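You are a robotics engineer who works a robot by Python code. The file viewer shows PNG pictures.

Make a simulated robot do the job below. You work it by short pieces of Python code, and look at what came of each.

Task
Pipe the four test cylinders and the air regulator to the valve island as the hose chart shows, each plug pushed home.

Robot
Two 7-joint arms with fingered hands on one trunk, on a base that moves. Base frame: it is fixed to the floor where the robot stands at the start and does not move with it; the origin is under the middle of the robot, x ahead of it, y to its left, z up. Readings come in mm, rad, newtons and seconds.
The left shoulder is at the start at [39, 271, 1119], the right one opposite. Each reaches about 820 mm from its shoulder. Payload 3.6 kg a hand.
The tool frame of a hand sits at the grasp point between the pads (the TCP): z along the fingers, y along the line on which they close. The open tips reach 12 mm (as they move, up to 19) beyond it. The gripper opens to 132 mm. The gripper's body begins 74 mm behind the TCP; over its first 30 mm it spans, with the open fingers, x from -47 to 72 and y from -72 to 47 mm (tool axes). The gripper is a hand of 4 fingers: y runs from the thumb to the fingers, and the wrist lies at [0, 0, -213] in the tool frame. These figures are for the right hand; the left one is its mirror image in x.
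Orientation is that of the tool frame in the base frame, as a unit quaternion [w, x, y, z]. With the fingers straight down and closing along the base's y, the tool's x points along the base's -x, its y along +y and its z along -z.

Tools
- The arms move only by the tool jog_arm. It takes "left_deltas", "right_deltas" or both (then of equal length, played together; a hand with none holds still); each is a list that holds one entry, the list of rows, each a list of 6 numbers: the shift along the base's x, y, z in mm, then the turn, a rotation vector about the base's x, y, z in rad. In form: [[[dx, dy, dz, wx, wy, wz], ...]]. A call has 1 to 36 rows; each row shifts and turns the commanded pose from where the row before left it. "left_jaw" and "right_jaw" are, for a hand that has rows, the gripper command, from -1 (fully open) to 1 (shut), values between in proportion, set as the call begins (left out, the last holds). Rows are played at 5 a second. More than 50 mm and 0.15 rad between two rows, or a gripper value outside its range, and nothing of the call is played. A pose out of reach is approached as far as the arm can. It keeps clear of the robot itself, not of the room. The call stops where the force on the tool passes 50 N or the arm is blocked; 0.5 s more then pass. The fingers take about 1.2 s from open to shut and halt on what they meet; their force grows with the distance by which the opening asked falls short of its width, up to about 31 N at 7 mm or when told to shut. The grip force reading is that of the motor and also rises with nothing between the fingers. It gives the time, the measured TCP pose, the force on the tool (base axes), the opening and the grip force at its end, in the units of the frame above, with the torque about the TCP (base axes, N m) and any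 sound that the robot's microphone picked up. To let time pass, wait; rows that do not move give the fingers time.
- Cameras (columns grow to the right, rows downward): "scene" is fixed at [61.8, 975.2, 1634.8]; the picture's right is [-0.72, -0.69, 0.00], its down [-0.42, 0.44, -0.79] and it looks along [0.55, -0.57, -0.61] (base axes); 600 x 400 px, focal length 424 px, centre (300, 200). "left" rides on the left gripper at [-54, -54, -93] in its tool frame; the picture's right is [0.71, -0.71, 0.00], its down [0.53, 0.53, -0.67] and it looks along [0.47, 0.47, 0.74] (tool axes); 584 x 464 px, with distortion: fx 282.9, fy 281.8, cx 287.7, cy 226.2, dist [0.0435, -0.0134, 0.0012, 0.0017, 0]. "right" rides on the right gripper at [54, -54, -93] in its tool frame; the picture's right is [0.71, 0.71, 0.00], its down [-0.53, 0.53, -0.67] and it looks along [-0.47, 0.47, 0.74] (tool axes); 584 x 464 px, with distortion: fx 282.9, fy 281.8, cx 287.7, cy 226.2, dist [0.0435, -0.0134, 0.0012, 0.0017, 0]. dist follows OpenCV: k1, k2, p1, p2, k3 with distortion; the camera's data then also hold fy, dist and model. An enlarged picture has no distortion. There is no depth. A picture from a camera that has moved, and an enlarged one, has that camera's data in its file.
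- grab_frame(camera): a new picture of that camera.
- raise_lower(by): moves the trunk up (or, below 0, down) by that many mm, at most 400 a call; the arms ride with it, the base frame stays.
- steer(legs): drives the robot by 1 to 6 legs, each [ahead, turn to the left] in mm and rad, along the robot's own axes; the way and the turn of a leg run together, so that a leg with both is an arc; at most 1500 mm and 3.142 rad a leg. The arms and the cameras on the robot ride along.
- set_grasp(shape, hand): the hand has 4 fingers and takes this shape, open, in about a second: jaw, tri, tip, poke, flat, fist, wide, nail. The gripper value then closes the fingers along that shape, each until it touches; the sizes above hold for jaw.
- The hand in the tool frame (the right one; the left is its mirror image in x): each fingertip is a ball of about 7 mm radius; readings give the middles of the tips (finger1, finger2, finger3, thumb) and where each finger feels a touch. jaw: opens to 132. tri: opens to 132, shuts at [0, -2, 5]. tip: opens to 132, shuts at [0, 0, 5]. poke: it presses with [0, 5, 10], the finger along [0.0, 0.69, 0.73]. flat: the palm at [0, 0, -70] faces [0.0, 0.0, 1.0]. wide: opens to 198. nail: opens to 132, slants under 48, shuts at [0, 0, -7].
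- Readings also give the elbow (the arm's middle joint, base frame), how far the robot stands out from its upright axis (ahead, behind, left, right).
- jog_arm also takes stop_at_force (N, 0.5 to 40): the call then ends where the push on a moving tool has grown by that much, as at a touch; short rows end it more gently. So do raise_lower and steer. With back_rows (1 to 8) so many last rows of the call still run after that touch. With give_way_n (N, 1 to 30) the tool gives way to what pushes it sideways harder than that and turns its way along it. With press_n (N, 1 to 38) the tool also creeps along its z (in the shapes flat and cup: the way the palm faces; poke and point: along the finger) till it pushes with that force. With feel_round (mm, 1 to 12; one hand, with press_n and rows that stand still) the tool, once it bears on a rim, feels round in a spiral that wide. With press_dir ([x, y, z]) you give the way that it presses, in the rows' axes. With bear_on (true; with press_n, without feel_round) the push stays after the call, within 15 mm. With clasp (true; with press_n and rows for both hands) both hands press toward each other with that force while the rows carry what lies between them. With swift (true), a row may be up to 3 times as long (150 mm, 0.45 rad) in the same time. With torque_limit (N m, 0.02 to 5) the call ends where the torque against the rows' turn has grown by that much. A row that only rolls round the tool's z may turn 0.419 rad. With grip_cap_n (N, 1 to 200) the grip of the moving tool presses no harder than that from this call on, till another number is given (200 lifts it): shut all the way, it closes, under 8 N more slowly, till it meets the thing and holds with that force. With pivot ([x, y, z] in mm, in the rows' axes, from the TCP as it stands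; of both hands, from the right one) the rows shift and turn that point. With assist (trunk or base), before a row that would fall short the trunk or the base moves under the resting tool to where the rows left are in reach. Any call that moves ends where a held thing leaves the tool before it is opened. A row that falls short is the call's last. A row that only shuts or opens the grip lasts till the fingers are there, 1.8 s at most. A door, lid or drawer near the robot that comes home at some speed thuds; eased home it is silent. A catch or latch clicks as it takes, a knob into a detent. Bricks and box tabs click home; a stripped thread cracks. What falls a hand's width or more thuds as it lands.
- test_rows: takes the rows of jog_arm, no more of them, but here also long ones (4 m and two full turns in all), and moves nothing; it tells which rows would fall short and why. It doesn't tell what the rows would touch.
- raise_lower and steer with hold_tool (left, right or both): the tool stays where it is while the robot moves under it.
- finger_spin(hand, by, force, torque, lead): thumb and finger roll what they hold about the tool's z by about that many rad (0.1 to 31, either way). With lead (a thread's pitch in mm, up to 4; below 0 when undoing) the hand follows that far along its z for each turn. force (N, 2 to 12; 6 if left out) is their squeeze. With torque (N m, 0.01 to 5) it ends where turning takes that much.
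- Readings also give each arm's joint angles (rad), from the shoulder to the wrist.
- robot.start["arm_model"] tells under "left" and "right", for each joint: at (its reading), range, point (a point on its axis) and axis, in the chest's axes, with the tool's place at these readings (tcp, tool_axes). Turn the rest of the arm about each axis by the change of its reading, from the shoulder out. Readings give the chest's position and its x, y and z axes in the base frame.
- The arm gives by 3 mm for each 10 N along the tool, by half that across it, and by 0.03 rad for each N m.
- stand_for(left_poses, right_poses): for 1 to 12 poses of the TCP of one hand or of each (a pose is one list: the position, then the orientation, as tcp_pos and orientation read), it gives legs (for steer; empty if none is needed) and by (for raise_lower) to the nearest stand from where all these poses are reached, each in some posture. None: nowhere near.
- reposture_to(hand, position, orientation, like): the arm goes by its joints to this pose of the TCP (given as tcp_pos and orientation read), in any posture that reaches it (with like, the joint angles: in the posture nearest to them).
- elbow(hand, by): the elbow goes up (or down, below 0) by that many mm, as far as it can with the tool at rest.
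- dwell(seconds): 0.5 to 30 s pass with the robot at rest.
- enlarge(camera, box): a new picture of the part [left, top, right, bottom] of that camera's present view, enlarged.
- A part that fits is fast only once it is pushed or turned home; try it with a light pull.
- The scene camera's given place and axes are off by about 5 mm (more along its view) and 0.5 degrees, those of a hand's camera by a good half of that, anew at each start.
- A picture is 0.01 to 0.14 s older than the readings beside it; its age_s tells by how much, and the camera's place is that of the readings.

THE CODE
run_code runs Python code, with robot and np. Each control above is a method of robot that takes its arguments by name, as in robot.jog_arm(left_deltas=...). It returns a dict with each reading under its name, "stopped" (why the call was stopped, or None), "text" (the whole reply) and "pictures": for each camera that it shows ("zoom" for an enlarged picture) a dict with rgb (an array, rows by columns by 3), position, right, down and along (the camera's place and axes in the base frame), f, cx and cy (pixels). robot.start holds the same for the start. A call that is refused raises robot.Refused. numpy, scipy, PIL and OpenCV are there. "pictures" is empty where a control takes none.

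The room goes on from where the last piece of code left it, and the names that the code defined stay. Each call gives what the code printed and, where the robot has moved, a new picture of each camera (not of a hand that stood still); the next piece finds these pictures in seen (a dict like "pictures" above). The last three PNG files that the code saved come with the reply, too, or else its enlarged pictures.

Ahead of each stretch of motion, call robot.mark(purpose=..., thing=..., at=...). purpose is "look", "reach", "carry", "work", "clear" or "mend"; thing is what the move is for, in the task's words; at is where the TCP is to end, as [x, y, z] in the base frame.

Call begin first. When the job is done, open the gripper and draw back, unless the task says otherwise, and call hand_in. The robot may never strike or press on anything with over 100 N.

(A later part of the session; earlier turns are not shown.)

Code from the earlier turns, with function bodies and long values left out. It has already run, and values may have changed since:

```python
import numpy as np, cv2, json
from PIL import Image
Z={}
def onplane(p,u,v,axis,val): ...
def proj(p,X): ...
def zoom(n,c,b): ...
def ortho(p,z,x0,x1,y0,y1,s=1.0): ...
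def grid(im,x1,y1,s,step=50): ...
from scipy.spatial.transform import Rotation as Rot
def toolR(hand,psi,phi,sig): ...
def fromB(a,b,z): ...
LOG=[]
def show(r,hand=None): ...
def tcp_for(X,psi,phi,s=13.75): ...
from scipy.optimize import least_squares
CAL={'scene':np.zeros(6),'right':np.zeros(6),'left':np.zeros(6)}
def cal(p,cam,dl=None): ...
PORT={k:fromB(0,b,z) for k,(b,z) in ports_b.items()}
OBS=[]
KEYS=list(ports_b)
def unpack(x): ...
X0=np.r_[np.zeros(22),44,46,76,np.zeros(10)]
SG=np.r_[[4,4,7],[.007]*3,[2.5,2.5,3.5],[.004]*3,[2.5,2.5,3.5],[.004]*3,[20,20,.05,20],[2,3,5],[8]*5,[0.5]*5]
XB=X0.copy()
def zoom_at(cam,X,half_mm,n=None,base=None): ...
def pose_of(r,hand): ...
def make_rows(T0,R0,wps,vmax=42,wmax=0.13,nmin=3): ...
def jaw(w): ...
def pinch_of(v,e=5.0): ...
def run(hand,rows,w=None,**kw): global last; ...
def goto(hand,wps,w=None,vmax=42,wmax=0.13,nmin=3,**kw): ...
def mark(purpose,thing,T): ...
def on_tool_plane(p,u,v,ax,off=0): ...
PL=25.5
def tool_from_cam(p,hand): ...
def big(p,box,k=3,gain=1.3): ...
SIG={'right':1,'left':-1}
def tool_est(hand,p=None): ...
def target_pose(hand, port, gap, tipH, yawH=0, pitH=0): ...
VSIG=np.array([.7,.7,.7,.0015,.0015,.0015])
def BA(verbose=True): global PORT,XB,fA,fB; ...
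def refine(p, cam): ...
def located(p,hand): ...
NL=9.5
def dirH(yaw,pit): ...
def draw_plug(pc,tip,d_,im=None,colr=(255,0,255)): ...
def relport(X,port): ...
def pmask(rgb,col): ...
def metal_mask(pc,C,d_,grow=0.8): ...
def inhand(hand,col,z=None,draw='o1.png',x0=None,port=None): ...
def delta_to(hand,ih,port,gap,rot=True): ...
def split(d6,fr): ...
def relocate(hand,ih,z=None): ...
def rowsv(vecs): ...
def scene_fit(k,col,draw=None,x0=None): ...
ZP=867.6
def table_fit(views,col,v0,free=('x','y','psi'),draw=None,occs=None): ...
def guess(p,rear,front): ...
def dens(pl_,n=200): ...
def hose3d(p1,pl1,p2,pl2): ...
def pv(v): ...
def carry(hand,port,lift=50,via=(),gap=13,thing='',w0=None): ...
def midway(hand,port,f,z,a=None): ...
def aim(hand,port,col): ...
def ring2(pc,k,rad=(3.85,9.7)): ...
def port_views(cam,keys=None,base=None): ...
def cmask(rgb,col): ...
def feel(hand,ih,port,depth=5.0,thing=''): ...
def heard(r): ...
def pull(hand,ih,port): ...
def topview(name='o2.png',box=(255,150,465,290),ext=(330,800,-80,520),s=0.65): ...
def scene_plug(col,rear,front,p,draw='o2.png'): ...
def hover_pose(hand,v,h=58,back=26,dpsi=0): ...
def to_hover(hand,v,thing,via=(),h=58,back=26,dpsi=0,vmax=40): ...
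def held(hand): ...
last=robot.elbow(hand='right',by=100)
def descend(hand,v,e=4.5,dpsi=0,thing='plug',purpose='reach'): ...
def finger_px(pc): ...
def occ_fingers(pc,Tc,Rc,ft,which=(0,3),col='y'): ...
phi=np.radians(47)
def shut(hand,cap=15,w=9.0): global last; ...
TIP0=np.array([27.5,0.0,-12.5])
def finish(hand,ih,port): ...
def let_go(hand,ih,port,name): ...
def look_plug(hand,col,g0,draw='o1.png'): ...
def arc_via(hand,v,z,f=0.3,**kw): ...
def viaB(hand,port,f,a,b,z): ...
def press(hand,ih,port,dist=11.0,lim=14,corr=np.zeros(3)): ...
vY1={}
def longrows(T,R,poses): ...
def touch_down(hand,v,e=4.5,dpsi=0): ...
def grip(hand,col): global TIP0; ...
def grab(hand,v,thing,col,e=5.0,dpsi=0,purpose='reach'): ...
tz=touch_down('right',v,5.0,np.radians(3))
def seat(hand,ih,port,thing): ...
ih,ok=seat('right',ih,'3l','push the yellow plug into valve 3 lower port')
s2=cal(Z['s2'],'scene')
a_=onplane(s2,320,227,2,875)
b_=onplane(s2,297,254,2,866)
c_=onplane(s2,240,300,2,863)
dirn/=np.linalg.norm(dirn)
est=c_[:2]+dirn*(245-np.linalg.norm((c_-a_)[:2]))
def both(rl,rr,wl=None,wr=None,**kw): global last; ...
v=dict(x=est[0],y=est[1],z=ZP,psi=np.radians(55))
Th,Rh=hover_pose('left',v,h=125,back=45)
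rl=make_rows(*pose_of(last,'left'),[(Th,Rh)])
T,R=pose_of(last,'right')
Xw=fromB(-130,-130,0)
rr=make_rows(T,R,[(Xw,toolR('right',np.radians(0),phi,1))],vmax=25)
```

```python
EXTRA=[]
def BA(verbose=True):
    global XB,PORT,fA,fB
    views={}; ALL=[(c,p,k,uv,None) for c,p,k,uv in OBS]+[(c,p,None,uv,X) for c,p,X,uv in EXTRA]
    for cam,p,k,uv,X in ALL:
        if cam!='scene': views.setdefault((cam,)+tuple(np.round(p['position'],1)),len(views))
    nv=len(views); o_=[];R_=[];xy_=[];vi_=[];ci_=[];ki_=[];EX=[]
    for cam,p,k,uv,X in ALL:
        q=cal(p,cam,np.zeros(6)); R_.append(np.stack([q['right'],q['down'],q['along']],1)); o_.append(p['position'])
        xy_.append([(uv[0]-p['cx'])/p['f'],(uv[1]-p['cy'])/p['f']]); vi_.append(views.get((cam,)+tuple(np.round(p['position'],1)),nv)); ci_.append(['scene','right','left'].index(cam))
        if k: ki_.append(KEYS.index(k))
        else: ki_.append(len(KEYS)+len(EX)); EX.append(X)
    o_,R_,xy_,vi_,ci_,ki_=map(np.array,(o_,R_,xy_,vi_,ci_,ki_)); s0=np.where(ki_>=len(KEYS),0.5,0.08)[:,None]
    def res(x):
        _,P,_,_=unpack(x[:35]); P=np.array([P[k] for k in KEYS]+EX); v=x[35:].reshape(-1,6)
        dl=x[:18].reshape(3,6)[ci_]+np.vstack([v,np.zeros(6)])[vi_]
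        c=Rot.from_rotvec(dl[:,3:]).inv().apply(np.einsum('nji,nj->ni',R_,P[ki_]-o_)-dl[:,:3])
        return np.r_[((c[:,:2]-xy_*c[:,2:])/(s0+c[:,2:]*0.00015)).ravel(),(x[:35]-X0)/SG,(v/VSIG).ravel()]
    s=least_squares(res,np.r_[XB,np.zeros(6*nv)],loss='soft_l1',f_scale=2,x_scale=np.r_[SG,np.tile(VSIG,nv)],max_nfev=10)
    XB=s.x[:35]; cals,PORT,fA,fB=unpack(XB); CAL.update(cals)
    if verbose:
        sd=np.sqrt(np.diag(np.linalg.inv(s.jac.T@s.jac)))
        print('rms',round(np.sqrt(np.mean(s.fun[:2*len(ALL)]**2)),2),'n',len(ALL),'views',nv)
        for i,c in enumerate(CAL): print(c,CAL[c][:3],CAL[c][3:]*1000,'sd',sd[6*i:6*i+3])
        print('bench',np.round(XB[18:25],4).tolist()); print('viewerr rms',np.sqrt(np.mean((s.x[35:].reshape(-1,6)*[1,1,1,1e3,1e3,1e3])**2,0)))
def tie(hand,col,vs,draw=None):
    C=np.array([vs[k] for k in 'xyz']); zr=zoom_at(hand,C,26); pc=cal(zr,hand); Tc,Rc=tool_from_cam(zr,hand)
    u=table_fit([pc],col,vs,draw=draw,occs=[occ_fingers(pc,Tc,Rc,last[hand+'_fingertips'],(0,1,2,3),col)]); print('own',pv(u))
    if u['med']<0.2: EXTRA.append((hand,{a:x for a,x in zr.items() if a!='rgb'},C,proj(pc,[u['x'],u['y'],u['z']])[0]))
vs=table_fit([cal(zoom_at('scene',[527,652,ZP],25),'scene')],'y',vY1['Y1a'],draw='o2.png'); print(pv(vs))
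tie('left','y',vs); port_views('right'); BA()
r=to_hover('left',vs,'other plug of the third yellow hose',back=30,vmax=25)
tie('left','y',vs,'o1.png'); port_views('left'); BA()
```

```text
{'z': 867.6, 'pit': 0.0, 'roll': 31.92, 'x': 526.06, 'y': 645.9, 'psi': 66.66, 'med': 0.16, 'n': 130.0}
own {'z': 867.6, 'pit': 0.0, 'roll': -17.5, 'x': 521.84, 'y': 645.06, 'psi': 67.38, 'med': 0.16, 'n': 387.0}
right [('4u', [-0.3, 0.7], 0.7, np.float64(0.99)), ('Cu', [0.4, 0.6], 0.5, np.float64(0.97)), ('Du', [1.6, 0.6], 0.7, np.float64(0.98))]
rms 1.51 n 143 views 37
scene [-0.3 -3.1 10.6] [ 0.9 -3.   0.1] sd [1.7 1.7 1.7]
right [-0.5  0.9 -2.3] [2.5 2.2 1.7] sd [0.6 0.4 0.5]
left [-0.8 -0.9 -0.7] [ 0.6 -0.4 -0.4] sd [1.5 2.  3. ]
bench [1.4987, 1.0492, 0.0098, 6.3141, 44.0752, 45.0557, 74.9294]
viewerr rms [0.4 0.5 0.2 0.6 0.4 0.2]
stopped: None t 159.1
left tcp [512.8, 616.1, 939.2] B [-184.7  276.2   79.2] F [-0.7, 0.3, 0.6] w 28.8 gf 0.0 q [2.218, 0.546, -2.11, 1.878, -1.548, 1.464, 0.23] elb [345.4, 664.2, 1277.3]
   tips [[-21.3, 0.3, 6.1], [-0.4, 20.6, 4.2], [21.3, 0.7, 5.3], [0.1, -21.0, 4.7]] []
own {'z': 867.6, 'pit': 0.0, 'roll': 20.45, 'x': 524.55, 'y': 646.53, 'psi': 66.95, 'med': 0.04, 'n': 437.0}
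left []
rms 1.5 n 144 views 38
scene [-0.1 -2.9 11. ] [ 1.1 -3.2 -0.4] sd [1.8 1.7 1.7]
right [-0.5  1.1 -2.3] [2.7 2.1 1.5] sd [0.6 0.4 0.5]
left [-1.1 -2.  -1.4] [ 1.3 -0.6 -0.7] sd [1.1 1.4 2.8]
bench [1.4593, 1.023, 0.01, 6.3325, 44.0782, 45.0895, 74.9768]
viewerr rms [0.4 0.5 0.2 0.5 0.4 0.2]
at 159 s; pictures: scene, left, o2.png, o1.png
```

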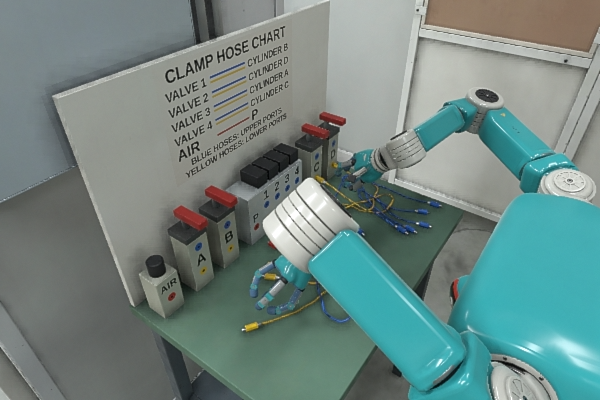

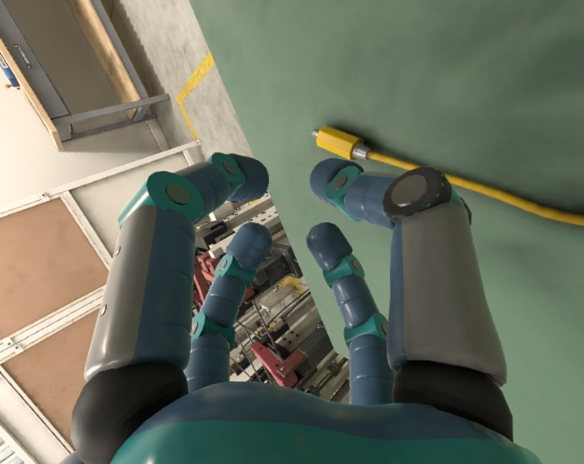

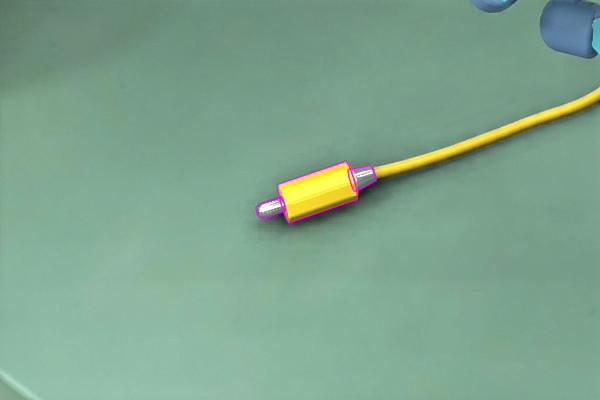

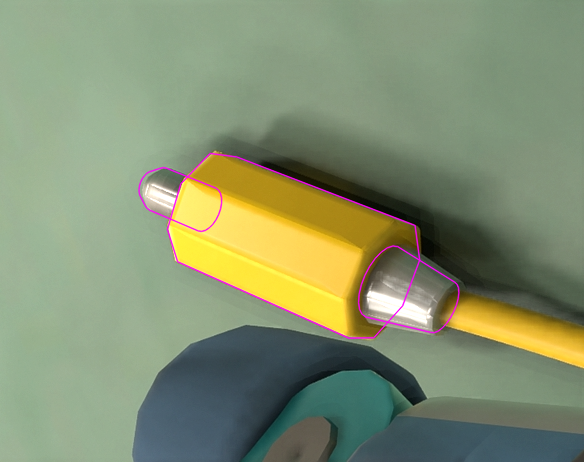

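```python
zR=robot.enlarge(camera='right',box=[150,130,430,230])['pictures']['zoom']; zL=robot.enlarge(camera='left',box=[146,140,446,240])['pictures']['zoom']
Image.fromarray(np.vstack([big(zR,(0,100,584,360),2),big(zL,(0,100,584,360),2)])).save('o1.png')
def prune(th_=0.6):
    global OBS
    keep=[];drop=[]
    for c,q,k,uv in OBS:
        x=refine(q,c)[0] if c!='scene' else np.zeros(6); qc=cal(q,c,CAL[c]+x); dep=(PORT[k]-qc['position'])@qc['along']
        e=np.linalg.norm(proj(qc,PORT[k])[0]-uv)/q['f']*dep; (keep if e<th_ else drop).append((c,q,k,uv))
        if e>=th_: print('drop',c,k,round(e,2))
    OBS=keep
prune(); BA()
```

```text
rms 1.35 n 144 views 38
scene [-0.1 -2.8 11. ] [ 1.1 -3.2 -0.3] sd [1.7 1.7 1.7]
right [-0.5  0.9 -2.2] [2.5 2.3 1.7] sd [0.6 0.4 0.5]
left [-1.3 -2.2 -1.6] [ 1.4 -0.7 -0.8] sd [1.1 1.4 2.8]
bench [1.4757, 1.0782, 0.0103, 6.2496, 44.0661, 45.0559, 74.9315]
viewerr rms [0.4 0.5 0.2 0.5 0.4 0.2]
at 159 s; pictures: o1.png
```

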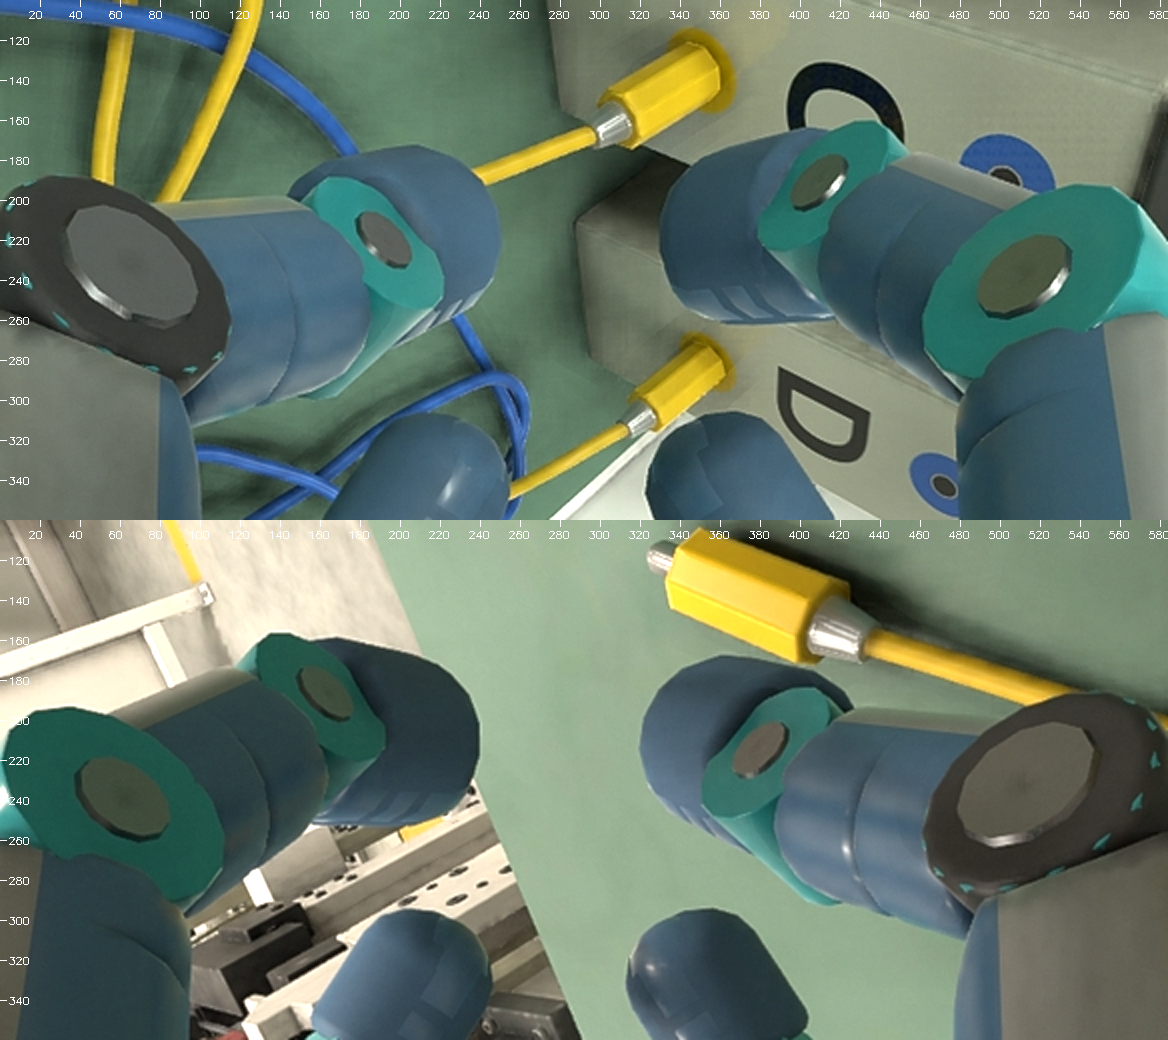

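```python
import time
pcR=cal(zR,'right'); T,Rl=tool_from_cam(zR,'right')
scr=[on_tool_plane(pcR,67,230,0,6.3),on_tool_plane(pcR,193,219,0,6.0),on_tool_plane(pcR,410,190,1,-6.0),on_tool_plane(pcR,512,236,1,-6.3)]; print(scr)
TL,RL=tool_from_cam(zL,'left'); XL=TL+(np.array(scr)*[-1,1,1]+np.array([[0,-.3,-.3],[0,-.5,-.6],[-.3,0,.3],[-.2,0,.1]]))@RL.T; uvL=np.array([(513,230),(381,213),(163,186),(62,237)])
s=least_squares(lambda x:(proj(cal(zL,'left',np.r_[x,CAL['left'][3:]]),XL)-uvL).ravel(),np.zeros(3)); print(s.x,s.fun)
X0[12:15]=s.x; SG[12:15]=[0.6,0.6,0.8]
VERR={}
def BA(verbose=True):
    global XB,PORT,fA,fB
    views={}; ALL=[(c,p,k,uv,None) for c,p,k,uv in OBS]+[(c,p,None,uv,X) for c,p,X,uv in EXTRA]
    for cam,p,k,uv,X in ALL:
        if cam!='scene': views.setdefault((cam,)+tuple(np.round(p['position'],1)),len(views))
    nv=len(views); o_=[];R_=[];xy_=[];vi_=[];ci_=[];ki_=[];EX=[]
    for cam,p,k,uv,X in ALL:
        q=cal(p,cam,np.zeros(6)); R_.append(np.stack([q['right'],q['down'],q['along']],1)); o_.append(p['position'])
        xy_.append([(uv[0]-p['cx'])/p['f'],(uv[1]-p['cy'])/p['f']]); vi_.append(views.get((cam,)+tuple(np.round(p['position'],1)),nv)); ci_.append(['scene','right','left'].index(cam))
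        if k: ki_.append(KEYS.index(k))
        else: ki_.append(len(KEYS)+len(EX)); EX.append(X)
    o_,R_,xy_,vi_,ci_,ki_=map(np.array,(o_,R_,xy_,vi_,ci_,ki_)); s0=np.where(ki_>=len(KEYS),0.5,0.08)[:,None]
    def rep(g,v):
        _,P,_,_=unpack(g); P=np.array([P[k] for k in KEYS]+EX)
        dl=g[:18].reshape(3,6)[ci_]+np.vstack([v,np.zeros(6)])[vi_]
        c=Rot.from_rotvec(dl[:,3:]).inv().apply(np.einsum('nji,nj->ni',R_,P[ki_]-o_)-dl[:,:3])
        return ((c[:,:2]-xy_*c[:,2:])/(s0+c[:,2:]*0.00015)).ravel()
    g=XB.copy(); v=np.zeros((nv,6)); vv=np.repeat(vi_,2); ii=np.where(vv<nv)[0]
    for it in range(5):
        r0=rep(g,v); J=np.zeros((len(r0),35+6*nv))
        for j in range(35): g2=g.copy(); g2[j]+=SG[j]*1e-3; J[:,j]=(rep(g2,v)-r0)*1e3
        for j in range(6): v2=v.copy(); v2[:,j]+=VSIG[j]*1e-3; J[ii,35+6*vv[ii]+j]=((rep(g,v2)-r0)*1e3)[ii]
        w=np.ones(len(r0)) if it==0 else 1/np.sqrt(1+(r0/2)**2)
        pr=np.r_[(g-X0)/SG,(v/VSIG).ravel()]; H=J.T@(J*w[:,None])+np.eye(J.shape[1]); dx=-np.linalg.solve(H,J.T@(w*r0)+pr)
        g=g+dx[:35]*SG; v=v+dx[35:].reshape(-1,6)*VSIG
    XB=g; cals,PORT,fA,fB=unpack(XB); CAL.update(cals)
    if verbose:
        sd=np.sqrt(np.diag(np.linalg.inv(H)))[:35]*SG
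        print('rms',round(np.sqrt(np.mean(rep(g,v)**2)),2),'n',len(ALL),'views',nv)
        for i,c in enumerate(CAL): print(c,CAL[c][:3],CAL[c][3:]*1000,'sd',sd[6*i:6*i+3])
        print('bench',np.round(XB[18:25],4).tolist()); print('viewerr rms',np.sqrt(np.mean((v*[1,1,1,1e3,1e3,1e3])**2,0)))
BA(); print(pv(table_fit([cal(zoom_at('scene',[527,648,ZP],25),'scene')],'y',vs))); v=look_plug('left','y',vs,None)
```

```text
[array([  6.3, -45.8, -32. ]), array([  6. , -28.8,  -9.3]), array([34.3, -6. , -6.7]), array([ 45.2,  -6.3, -32.9])]
[-1.  -2.6  2.9] [-0.3  1.   0.2  1.8  0.3 -1.8 -0.2 -1. ]
rms 0.31 n 144 views 38
scene [ 0.5 -3.3 10.7] [ 0.3 -3.8 -0.1] sd [1.7 1.6 1.6]
right [-0.8  0.7 -2.1] [2.5 2.4 1.7] sd [0.6 0.4 0.5]
left [-0.9 -2.9  2.5] [ 4.   0.5 -1.4] sd [0.5 0.5 0.8]
bench [1.5331, 1.0946, 0.0098, 5.9103, 44.0144, 45.0379, 75.0638]
viewerr rms [0.6 0.6 0.5 0.6 0.6 0.5]
{'z': 867.6, 'pit': 0.0, 'roll': 31.74, 'x': 525.66, 'y': 646.08, 'psi': 66.42, 'med': 0.17, 'n': 128.0}
{'z': 867.6, 'pit': 0.0, 'roll': -20.66, 'x': 526.26, 'y': 646.6, 'psi': 67.07, 'med': 0.03, 'n': 425.0} B [-167.3  304.7    7.6]
at 159 s; pictures: 522_zoom.png, 524_zoom.png
```

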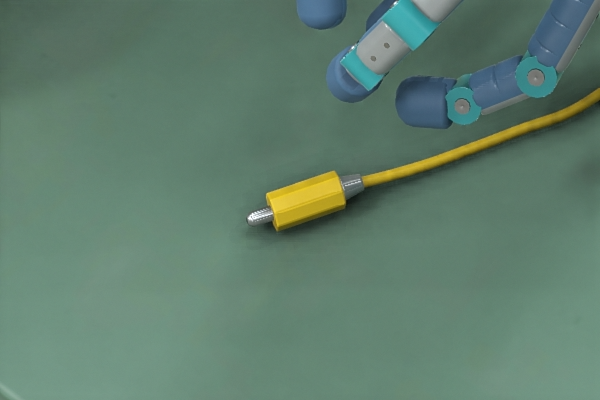

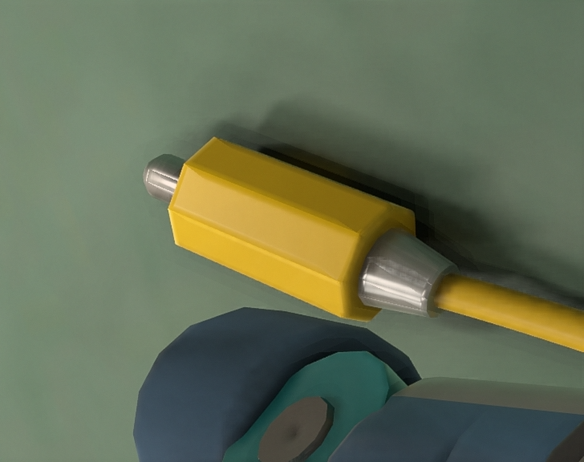

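```python
IH0={}
def grip(hand,col):
    r=shut(hand); ft=np.array(r[hand+'_fingertips']); rr=np.hypot(ft[2:,0],ft[2:,1])
    if rr.min()<12.5 or r[hand+'_finger_force']<5: return False
    ih=inhand(hand,col,draw='o3.png'); IH0[hand]=ih
    return bool(ih['x'][2]>-2.8 and 2.3<ih['x'][0]<8.5)
def pre_pose(hand,port,gap=13):
    i=IH0[hand]; return target_pose(hand,port,gap,i['tipH'],np.clip(i['yaw'],-.12,.12),np.clip(i['pit'],-.12,.12))
def carry(hand,port,lift=50,via=(),gap=13,thing=''):
    T,R=pose_of(last,hand); Tg,Rg=pre_pose(hand,port,gap)
    wps=([(T+[0,0,lift*0.6],R)] if lift else [])+list(via)+[(Tg,Rg)]
    rows=make_rows(T,R,wps,vmax=32,wmax=0.12); t=robot.test_rows(**{hand+'_deltas':[rows[:36]]})['text']
    if not t.startswith('every row'): print(t); return None
    mark('carry',thing,Tg); r=goto(hand,wps,vmax=32,wmax=0.12)
    print('carried:',r['stopped'],heard(r),'gf',r[hand+'_finger_force'],'tips',r[hand+'_fingertips'][2:],'F',r[hand+'_wrist_force'],'q',r[hand+'_joint angles'],'elbow',r[hand+'_elbow'],[l for l in r['text'].split('\n') if 'reach' in l])
    return r
def feel(hand,ih,port,depth=4.5,thing=''):
    d6=delta_to(hand,ih,port,3.0); ang=np.linalg.norm(d6[3:])
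    if ang<0.05: d6=delta_to(hand,ih,port,3.0,rot=False)
    print('corr',d6[:3],np.degrees(d6[3:]),'angle %.1f'%np.degrees(ang)); mark('work',thing,ih['Tc']+d6[:3]+13*fA)
    n=int(np.ceil((3+depth)/1.4)); rows=split(d6,[.4,.4,.2])+rowsv([fA*(3+depth)/n]*n)
    r=run(hand,rows,stop_at_force=4); print('feel:',r['stopped'],'F',r[hand+'_wrist_force'],heard(r))
    port_views(hand); ih=relocate(hand,ih); print('tip rel port',relport(ih['tip'],port))
    Image.fromarray(draw_plug(ih['pc'],ih['tip'],ih['d'])).save('o1.png'); return ih
if grab('left',v,'other plug of the third yellow hose','y'):
    r=carry('left','Al',lift=50,via=[midway('left','Al',0.5,930)],thing='yellow plug to cylinder A lower port')
    if r and held('left'): ih=aim('left','Al','y')
```

```text
stopped in row 8 (left hand): the force on the tool changed by as much as was asked; the commanded pose now lies on the row's line, as far along as the tool got []
down: axial 0.9 lateral -2.1 up 0.8 F [0.2, -0.5, 2.7] touch [None, None, [25.5, -4.1, 8.9], [4.0, -21.7, 12.5]] rear tips z [867.9 868.2]
shut: w 16.9 gf 15.3 tips [[-5.8, 0.0, 1.0], [0.3, 5.0, 0.2], [15.5, 0.3, 5.2], [0.2, -14.2, 4.9]] F [2.3, 1.3, 2.5] [None, None, [13.3, -2.9, 4.4], [2.7, -12.2, 5.1]]
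inhand e 6.4 lat -0.1 up -1.0 yaw 0.5 pit -0.7 roll -11 tipH [ 25.1   0.8 -12.4] n 165 med 0.04 rings 0 mid [ -3.4   0.6 -11.1]
carried: None [] gf 6.4 tips [[15.5, 0.3, 5.2], [0.2, -14.2, 4.9]] F [0.9, 0.9, -0.3] q [2.075, 0.84, -2.206, 1.785, -2.243, 0.71, -0.522] elbow [325.6, 765.2, 1245.9] []
left [('AIR', [3.7, -3.2], 1.0, np.float64(1.0)), ('Al', [2.2, -2.7], 0.6, np.float64(1.0)), ('Au', [2.1, -2.0], 0.9, np.float64(1.0))]
inhand e 6.0 lat -0.3 up -2.6 yaw -0.2 pit 4.0 roll -13 tipH [ 25.5   0.3 -11.7] n 167 med 0.05 rings 0 mid [ -3.4   0.6 -11.1]
tip rel port [-10.7  -0.6   2.8]
at 168 s; pictures: scene, left, o3.png, o1.png
```

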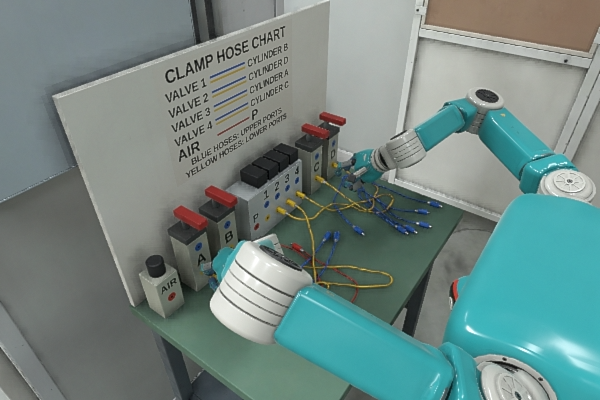

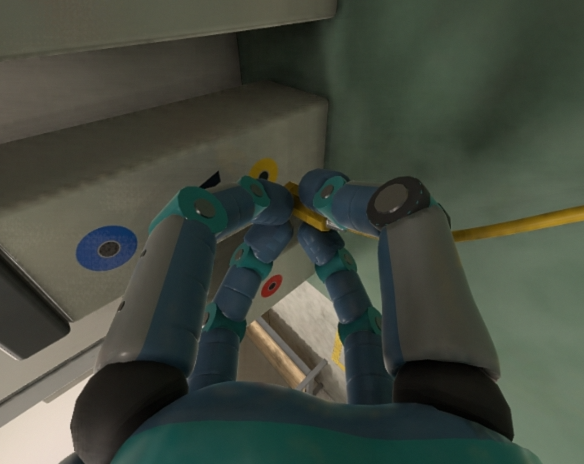

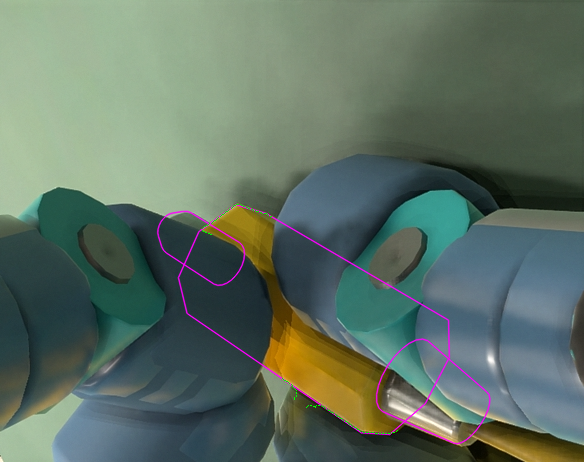

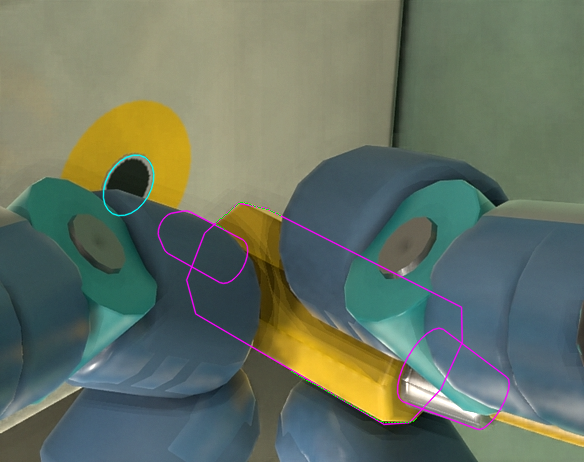

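```python
for c,q,k,uv in OBS[-3:]: print(c,k,q['position'],q.get('age_s'))
g=robot.grab_frame(camera='left')['pictures']['left']; print(g['position'],g['age_s'])
port_views('left'); BA(); ih=inhand('left','y',port='Al'); print(relport(ih['tip'],'Al'))
```

```text
left AIR [600.5 549.7 987.2] 0.04
left Al [600.6 549.7 987.3] 0.037
left Au [600.6 549.6 987.3] 0.03
[600.8 549.3 987.3] 0.032
left [('AIR', [-1.2, 0.5], 1.0, np.float64(1.0)), ('Al', [-0.5, 0.4], 0.6, np.float64(0.98)), ('Au', [-0.6, 0.1], 0.9, np.float64(0.99))]
rms 0.31 n 150 views 42
scene [ 1.3 -2.7 10.7] [ 0.2 -4.5 -1. ] sd [1.6 1.6 1.5]
right [-1.5  0.3 -1.9] [3.3 3.  1.2] sd [0.4 0.3 0.4]
left [-1.3 -3.1  2. ] [ 4.2 -2.3  0.6] sd [0.5 0.4 0.6]
bench [1.4348, 1.3376, 0.011, 5.0476, 44.0345, 45.0555, 75.119]
viewerr rms [0.6 0.6 0.4 0.6 0.6 0.5]
inhand e 5.9 lat -0.3 up -3.1 yaw 0.3 pit 5.8 roll -14 tipH [ 25.5   0.5 -11.3] n 168 med 0.05 rings 3 mid [ -3.4   0.6 -11.1]
[-11.   -0.2   3.2]
at 170 s; pictures: o1.png
```

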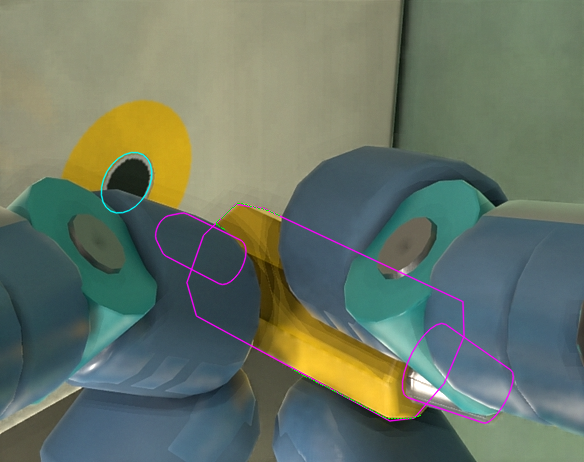

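```python
OBS=OBS[:-6]+OBS[-3:]; BA(False); print({c:CAL[c][:3].round(1).tolist() for c in CAL})
def refine(p,cam):
    ob=[(q,k,uv) for c,q,k,uv in OBS[-14:] if c==cam and np.allclose(q['position'],p['position'],atol=0.35,rtol=0)]
    if not ob: return np.zeros(6),0
    def res(x):
        out=[]
        for q,k,uv in ob:
            qc=cal(q,cam,CAL[cam]+x); dep=(PORT[k]-qc['position'])@qc['along']
            out.append((proj(qc,PORT[k])[0]-uv)/q['f']*dep/(0.08+dep*0.00015))
        return np.r_[np.concatenate(out),x/VSIG]
    s=least_squares(res,np.zeros(6),x_scale=VSIG,loss='soft_l1',f_scale=2); return s.x,len(ob)
port_views('left'); ih=inhand('left','y',port='Al',draw='o2.png'); print(relport(ih['tip'],'Al'))
if ih['med']<0.12: ih,ok=seat('left',ih,'Al','push the yellow plug into cylinder A lower port'); print(ok)
```

```text
{'scene': [0.7, -3.0, 10.9], 'right': [-1.2, 0.5, -1.9], 'left': [-1.0, -2.9, 2.1]}
left []
inhand e 6.3 lat -0.3 up -3.1 yaw 0.6 pit 5.6 roll -14 tipH [ 25.1   0.7 -11.4] n 168 med 0.05 rings 3 mid [ -3.4   0.6 -11.1]
[-11.1  -0.2   3.2]
corr [ 9.2  1.7 -0.7] [-1.2  5.8 -0.2] angle 6.0
feel: None F [-1.6, -0.3, 0.2] []
left [('AIR', [1.1, -0.6], 1.0, np.float64(0.99)), ('Au', [0.8, -0.4], 0.6, np.float64(0.98))]
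tip rel port [ 2.7  0.4 -1.2]
press: None F [-14.   -0.3   1.7] ['heard: snap'] gf 15.2 [[15.0, 0.2, 4.9], [-0.4, -11.6, 2.8]]
left [('AIR', [-1.3, -1.0], 1.0, np.float64(0.99))]
tip rel port [11.   0.3 -2. ]
left [('AIR', [-0.6, -0.8], 1.0, np.float64(1.0)), ('Au', [-0.3, -1.1], 0.5, np.float64(0.97))]
pull: F [ 5.1  0.9 -0.6] along 5.2 [] tip rel port [ 9.3 -0.3 -0.8] room 15.8
True
at 176 s; pictures: scene, left, o2.png, o1.png
```

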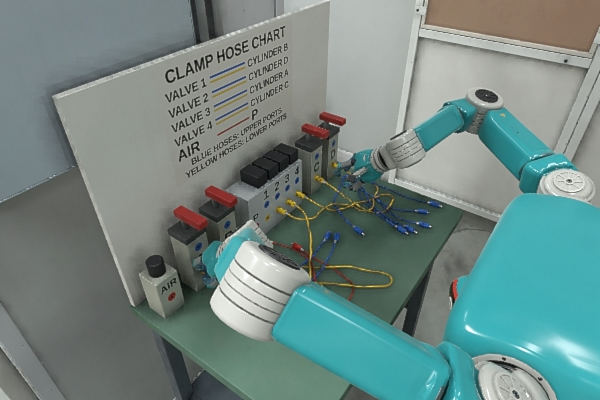

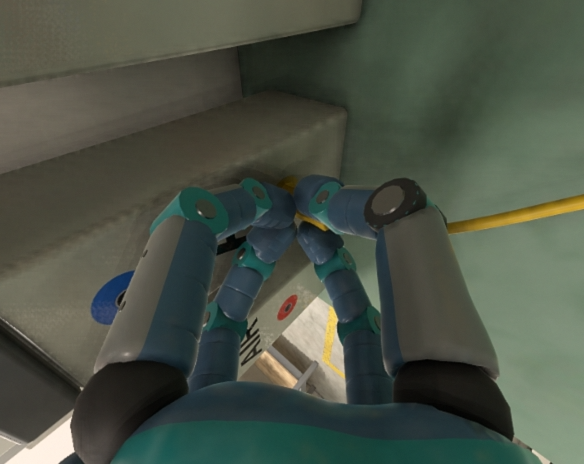

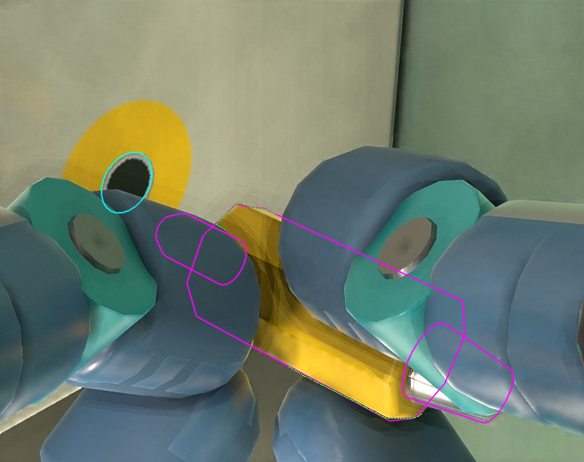

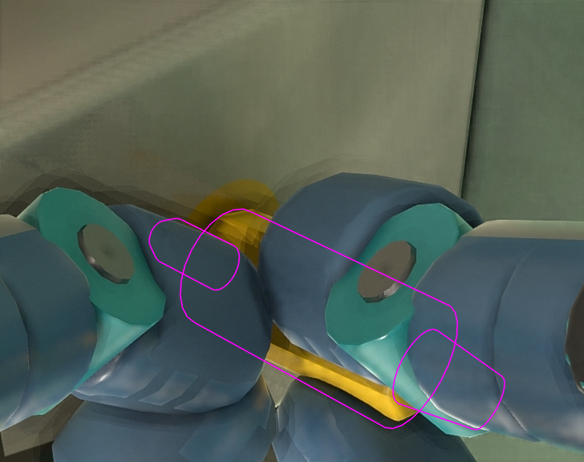

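```python
let_go('left',ih,'Al','Y1a')
v=dict(x=618,y=462,z=ZP,psi=np.radians(22))
r=to_hover('left',v,'plug of the red hose',via=[arc_via('left',v,985,f=0.25,h=125,back=50)],h=125,back=50,vmax=35)
port_views('left')
pl=cal(robot.grab_frame(camera='left')['pictures']['left'],'left')
Image.fromarray(grid(ortho(pl,865,430,760,280,700,0.6),760,700,0.6)).save('o2.png')
```

```text
slide None [4.3, 0.4, 1.2]
let go: None [-0.4, 0.9, 0.0] [] 29.1
stopped: None t 180.5
left tcp [569.6, 443.2, 1007.3] B [-151.3   97.3  147.3] F [0.2, 0.3, -0.3] w 29.1 gf 0.2 q [2.377, 0.421, -1.951, 1.773, -1.695, 1.182, -0.278] elb [321.6, 607.5, 1306.8]
   tips [[-20.4, -0.5, 6.0], [0.3, 20.9, 5.8], [22.3, -0.3, 5.4], [0.3, -20.8, 4.5]] []
left [('Bl', [1.1, -1.7], 1.0, np.float64(1.0)), ('Bu', [1.0, -1.4], 1.0, np.float64(0.99)), ('P', [0.9, -1.3], 1.0, np.float64(1.0))]
at 181 s; pictures: scene, left, o2.png
```

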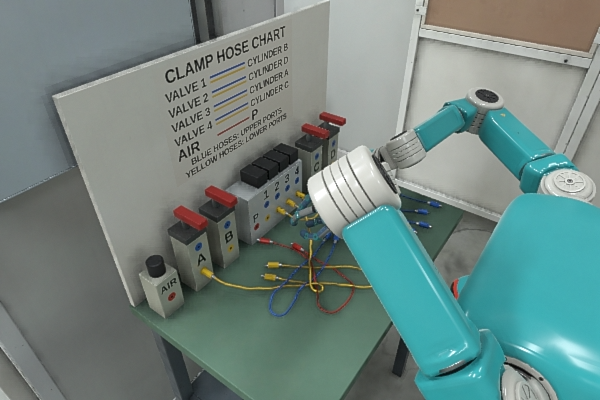

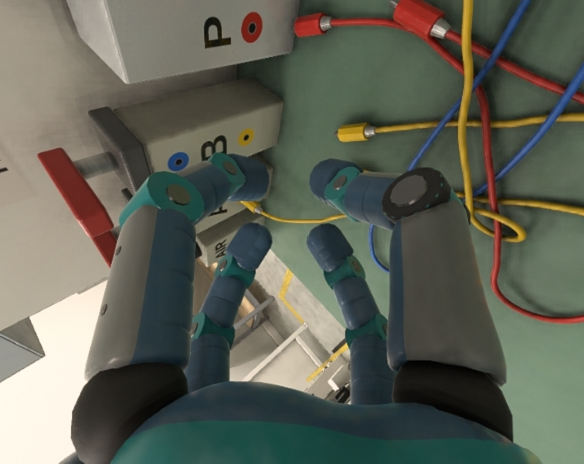

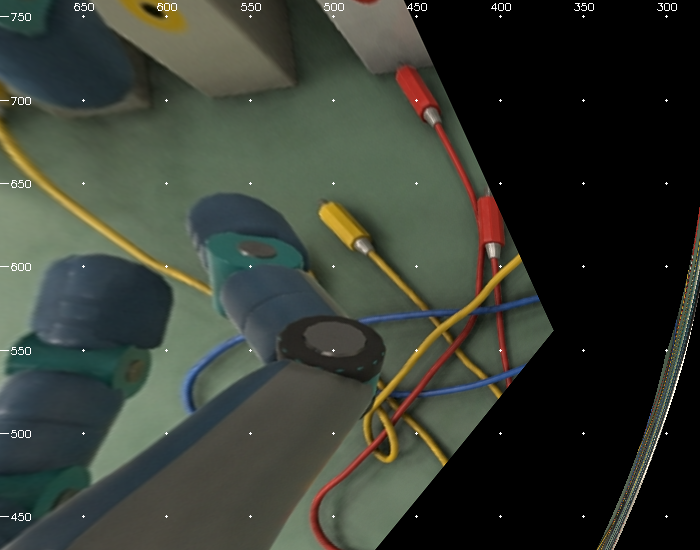

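```python
Image.fromarray(big(zoom('s2','scene',[235,215,385,325]),(0,0,600,400),2,1.1)).save('o1.png')
Image.fromarray(big(zoom('l2','left',[280,0,584,240]),(0,0,584,460),2,1.1)).save('o2.png')
```

```text
at 181 s; pictures: o1.png, o2.png
```

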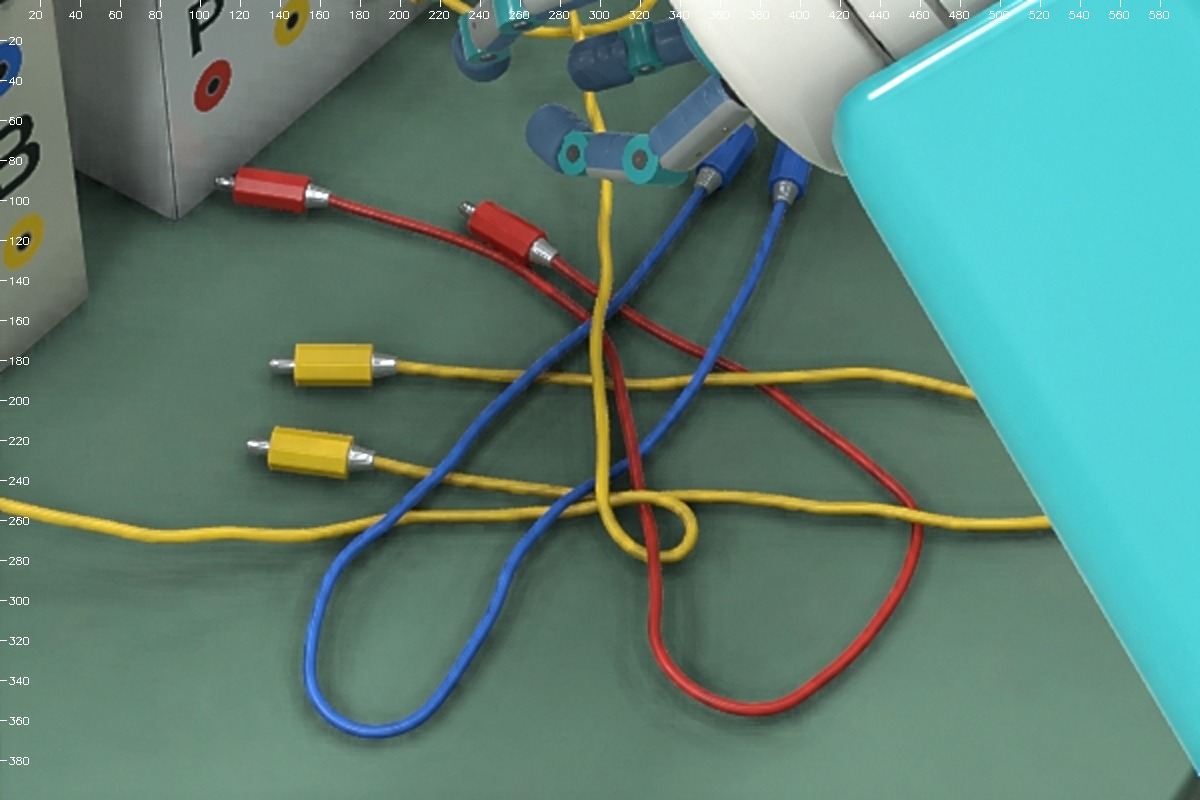

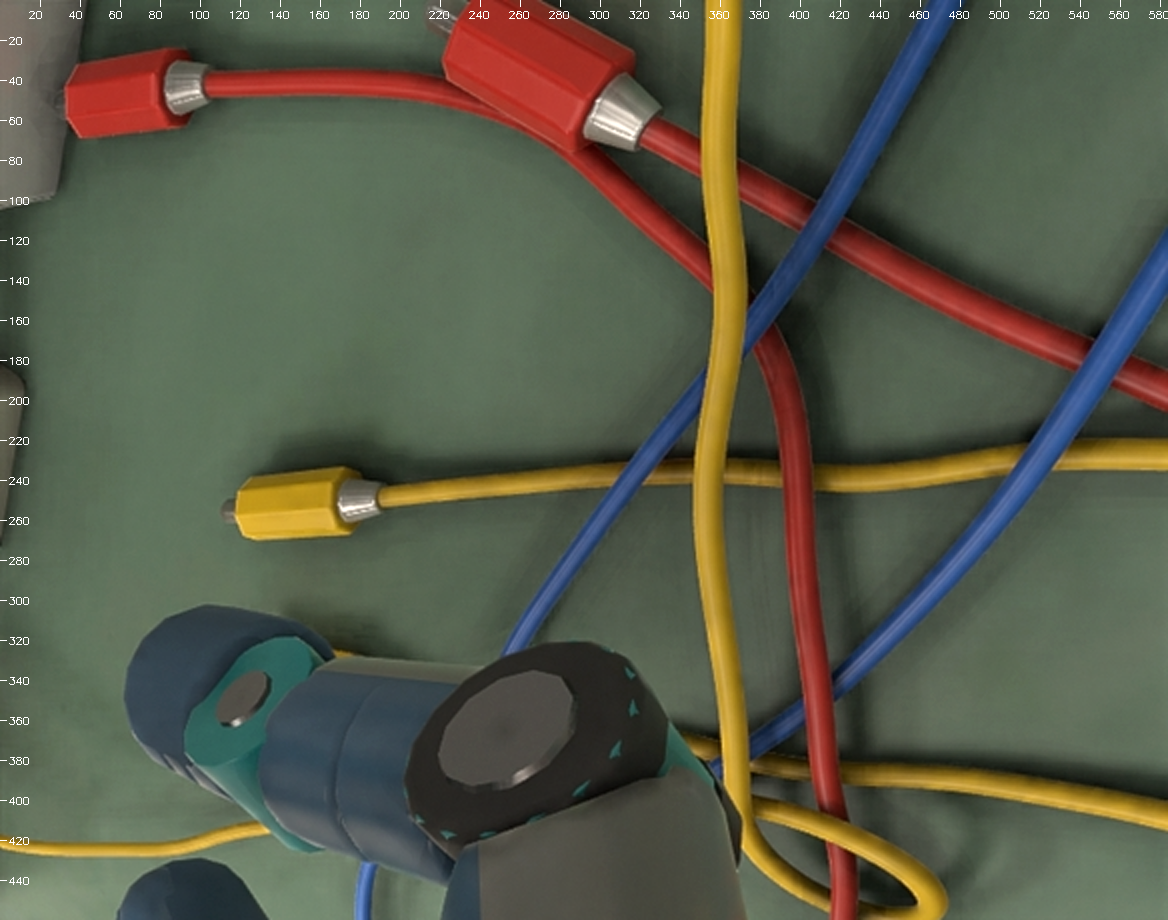

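```python
s2=cal(Z['s2'],'scene')
vRb=scene_plug('r',(155,96),(117,92),s2,'o1.png'); vRa=scene_plug('r',(265,122),(238,108),s2,None)
vY2a=scene_plug('y',(186,182),(147,182),s2,None); vY2b=scene_plug('y',(175,227),(136,224),s2,None)
u=look_plug('left','r',vRb,'o2.png')
for vv in (vRb,u): print('nipple tip to face',relport(np.array([vv['x'],vv['y'],vv['z']])+dirH(vv['psi'],0)*(PL/2+NL),'P'))
```

```text
scene {'z': 867.6, 'pit': 0.0, 'roll': -12.14, 'x': 702.02, 'y': 447.72, 'psi': 31.24, 'med': 0.11, 'n': 110.0} B [-19.5  84.2   7.6]
scene {'z': 867.6, 'pit': 0.0, 'roll': 17.45, 'x': 624.14, 'y': 407.86, 'psi': 25.36, 'med': 0.38, 'n': 59.0} B [-102.    55.1    7.6]
scene {'z': 867.6, 'pit': 0.0, 'roll': 24.09, 'x': 623.1, 'y': 491.37, 'psi': 42.52, 'med': 0.26, 'n': 115.0} B [-91.9 138.    7.6]
scene {'z': 867.6, 'pit': 0.0, 'roll': -18.56, 'x': 599.92, 'y': 523.26, 'psi': 34.24, 'med': 0.26, 'n': 122.0} B [-110.7  172.7    7.6]
{'z': 867.6, 'pit': 0.0, 'roll': 6.47, 'x': 701.73, 'y': 447.53, 'psi': 32.14, 'med': 0.05, 'n': 352.0} B [-19.8  84.1   7.6]
nipple tip to face [  0.3   3.9 -42.8]
nipple tip to face [ -0.1   4.1 -42.8]
at 181 s; pictures: o1.png, o2.png
```

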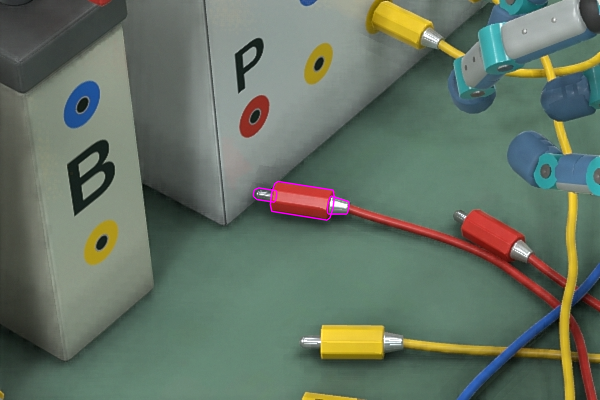

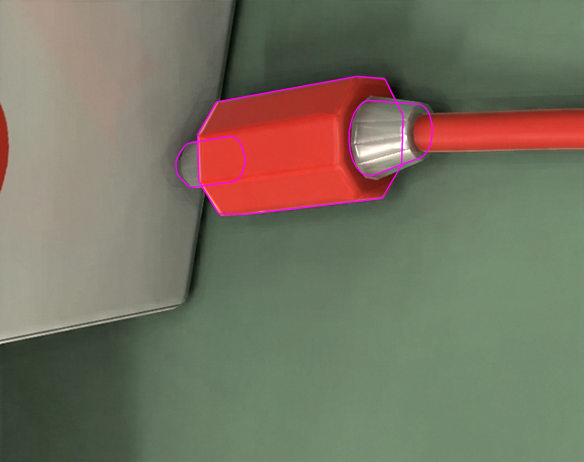

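```python
phi=np.radians(52); v=u; psi=v['psi']-np.radians(5); d_=dirH(psi,0)
Rg=toolR('left',psi,phi,-1); Tg=tcp_for(pinch_of(v,4.2),psi,phi,s=13.7)
mark('reach','plug of the red hose',Tg)
rows=make_rows(v['Tc'],v['Rc'],[(Tg-d_*22+[0,0,55],Rg),(Tg-d_*4+[0,0,17],Rg)],vmax=28); print(robot.test_rows(left_deltas=[rows])['text'][:40])
r=run('left',rows,w=26); show(r,'left'); port_views('left')
pc,Tc,Rc,n=located(robot.enlarge(camera='left',box=[241,135,361,240])['pictures']['zoom'],'left'); d=Tc-Tg; print(n,'axial %.1f lateral %.1f up %.1f'%(d@d_,d[1]*d_[0]-d[0]*d_[1],d[2]))
C=np.array([v['x'],v['y'],v['z']]); Image.fromarray(draw_plug(pc,C+dirH(v['psi'],0)*(PL/2+NL),dirH(v['psi'],0))).save('o1.png')
```

```text
every row is in reach
left fingertips at
stopped: None t 182.5
left tcp [694.8, 445.5, 897.5] B [-26.9  83.   37.5] F [0.1, 0.5, -0.9] w 25.4 gf 0.1 q [1.979, 0.143, -2.009, 1.157, -1.932, 1.157, -0.393] elb [381.2, 568.1, 1167.6]
   tips [[-19.4, -0.1, 5.0], [0.6, 19.3, 5.3], [19.4, 0.5, 5.1], [0.2, -21.0, 4.8]] []
left [('1l', [0.8, -1.0], 1.0, np.float64(0.99)), ('1u', [0.9, -1.0], 1.0, np.float64(0.99))]
2 axial -3.2 lateral 1.4 up 16.4
at 183 s; pictures: scene, left, o1.png
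```

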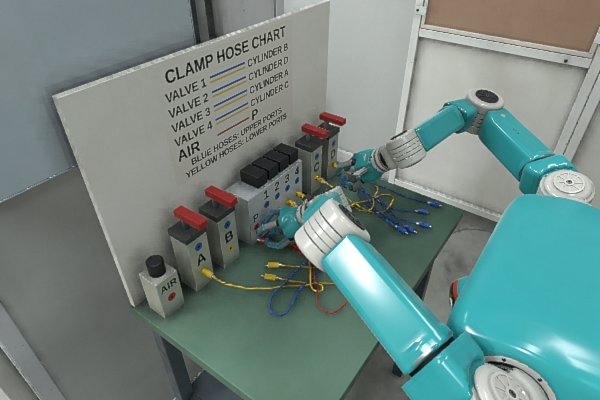

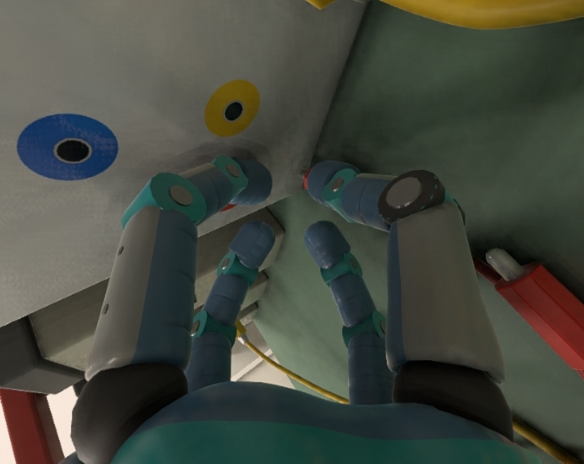

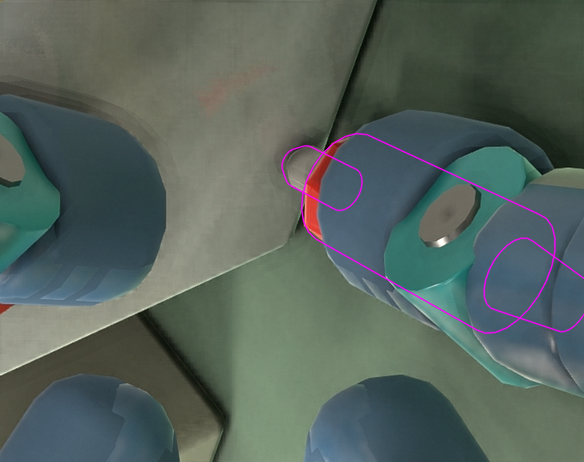

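```python
l_=np.array([-d_[1],d_[0],0])
r=run('left',rowsv([-0.9*l_+[0,0,-3],[0,0,-4.5],[0,0,-4],d_*1.5+[0,0,-1.5],d_*1.5+[0,0,-1]]+[[0,0,-1]]*6),stop_at_force=2.8); print(r['stopped'],r['left_wrist_force'],r.get('left_touch'))
port_views('left'); pc,Tc,Rc,n=located(robot.enlarge(camera='left',box=[241,135,361,240])['pictures']['zoom'],'left'); d=Tc-Tg; print(n,'axial %.1f lateral %.1f up %.1f'%(d@d_,d[1]*d_[0]-d[0]*d_[1],d[2]))
Image.fromarray(draw_plug(pc,C+dirH(v['psi'],0)*(PL/2+NL),dirH(v['psi'],0))).save('o1.png')
ok=False
if d[2]<2.5 and d@d_>-1.5: ok=grip('left','r')
print(ok)
```

```text
stopped in row 9 (left hand): the force on the tool changed by as much as was asked; the commanded pose now lies on the row's line, as far along as the tool got [0.7, 0.2, 0.6] None
left [('1l', [0.5, -0.4], 1.0, np.float64(0.99))]
1 axial 0.9 lateral 0.2 up -0.4
shut: w 15.9 gf 15.0 tips [[-6.5, -0.2, 0.2], [-0.3, 4.5, 0.5], [15.4, 0.3, 4.0], [0.2, -14.7, 4.7]] F [-2.1, 0.1, 3.8] [None, None, [13.6, -3.9, 5.9], [3.4, -11.4, 5.5]]
inhand e 4.3 lat 0.1 up -0.9 yaw 6.9 pit -1.2 roll -6 tipH [ 27.4   4.2 -12.6] n 160 med 0.05 rings 0 mid [ -3.1   0.4 -11. ]
True
at 186 s; pictures: scene, left, o1.png, o3.png
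```

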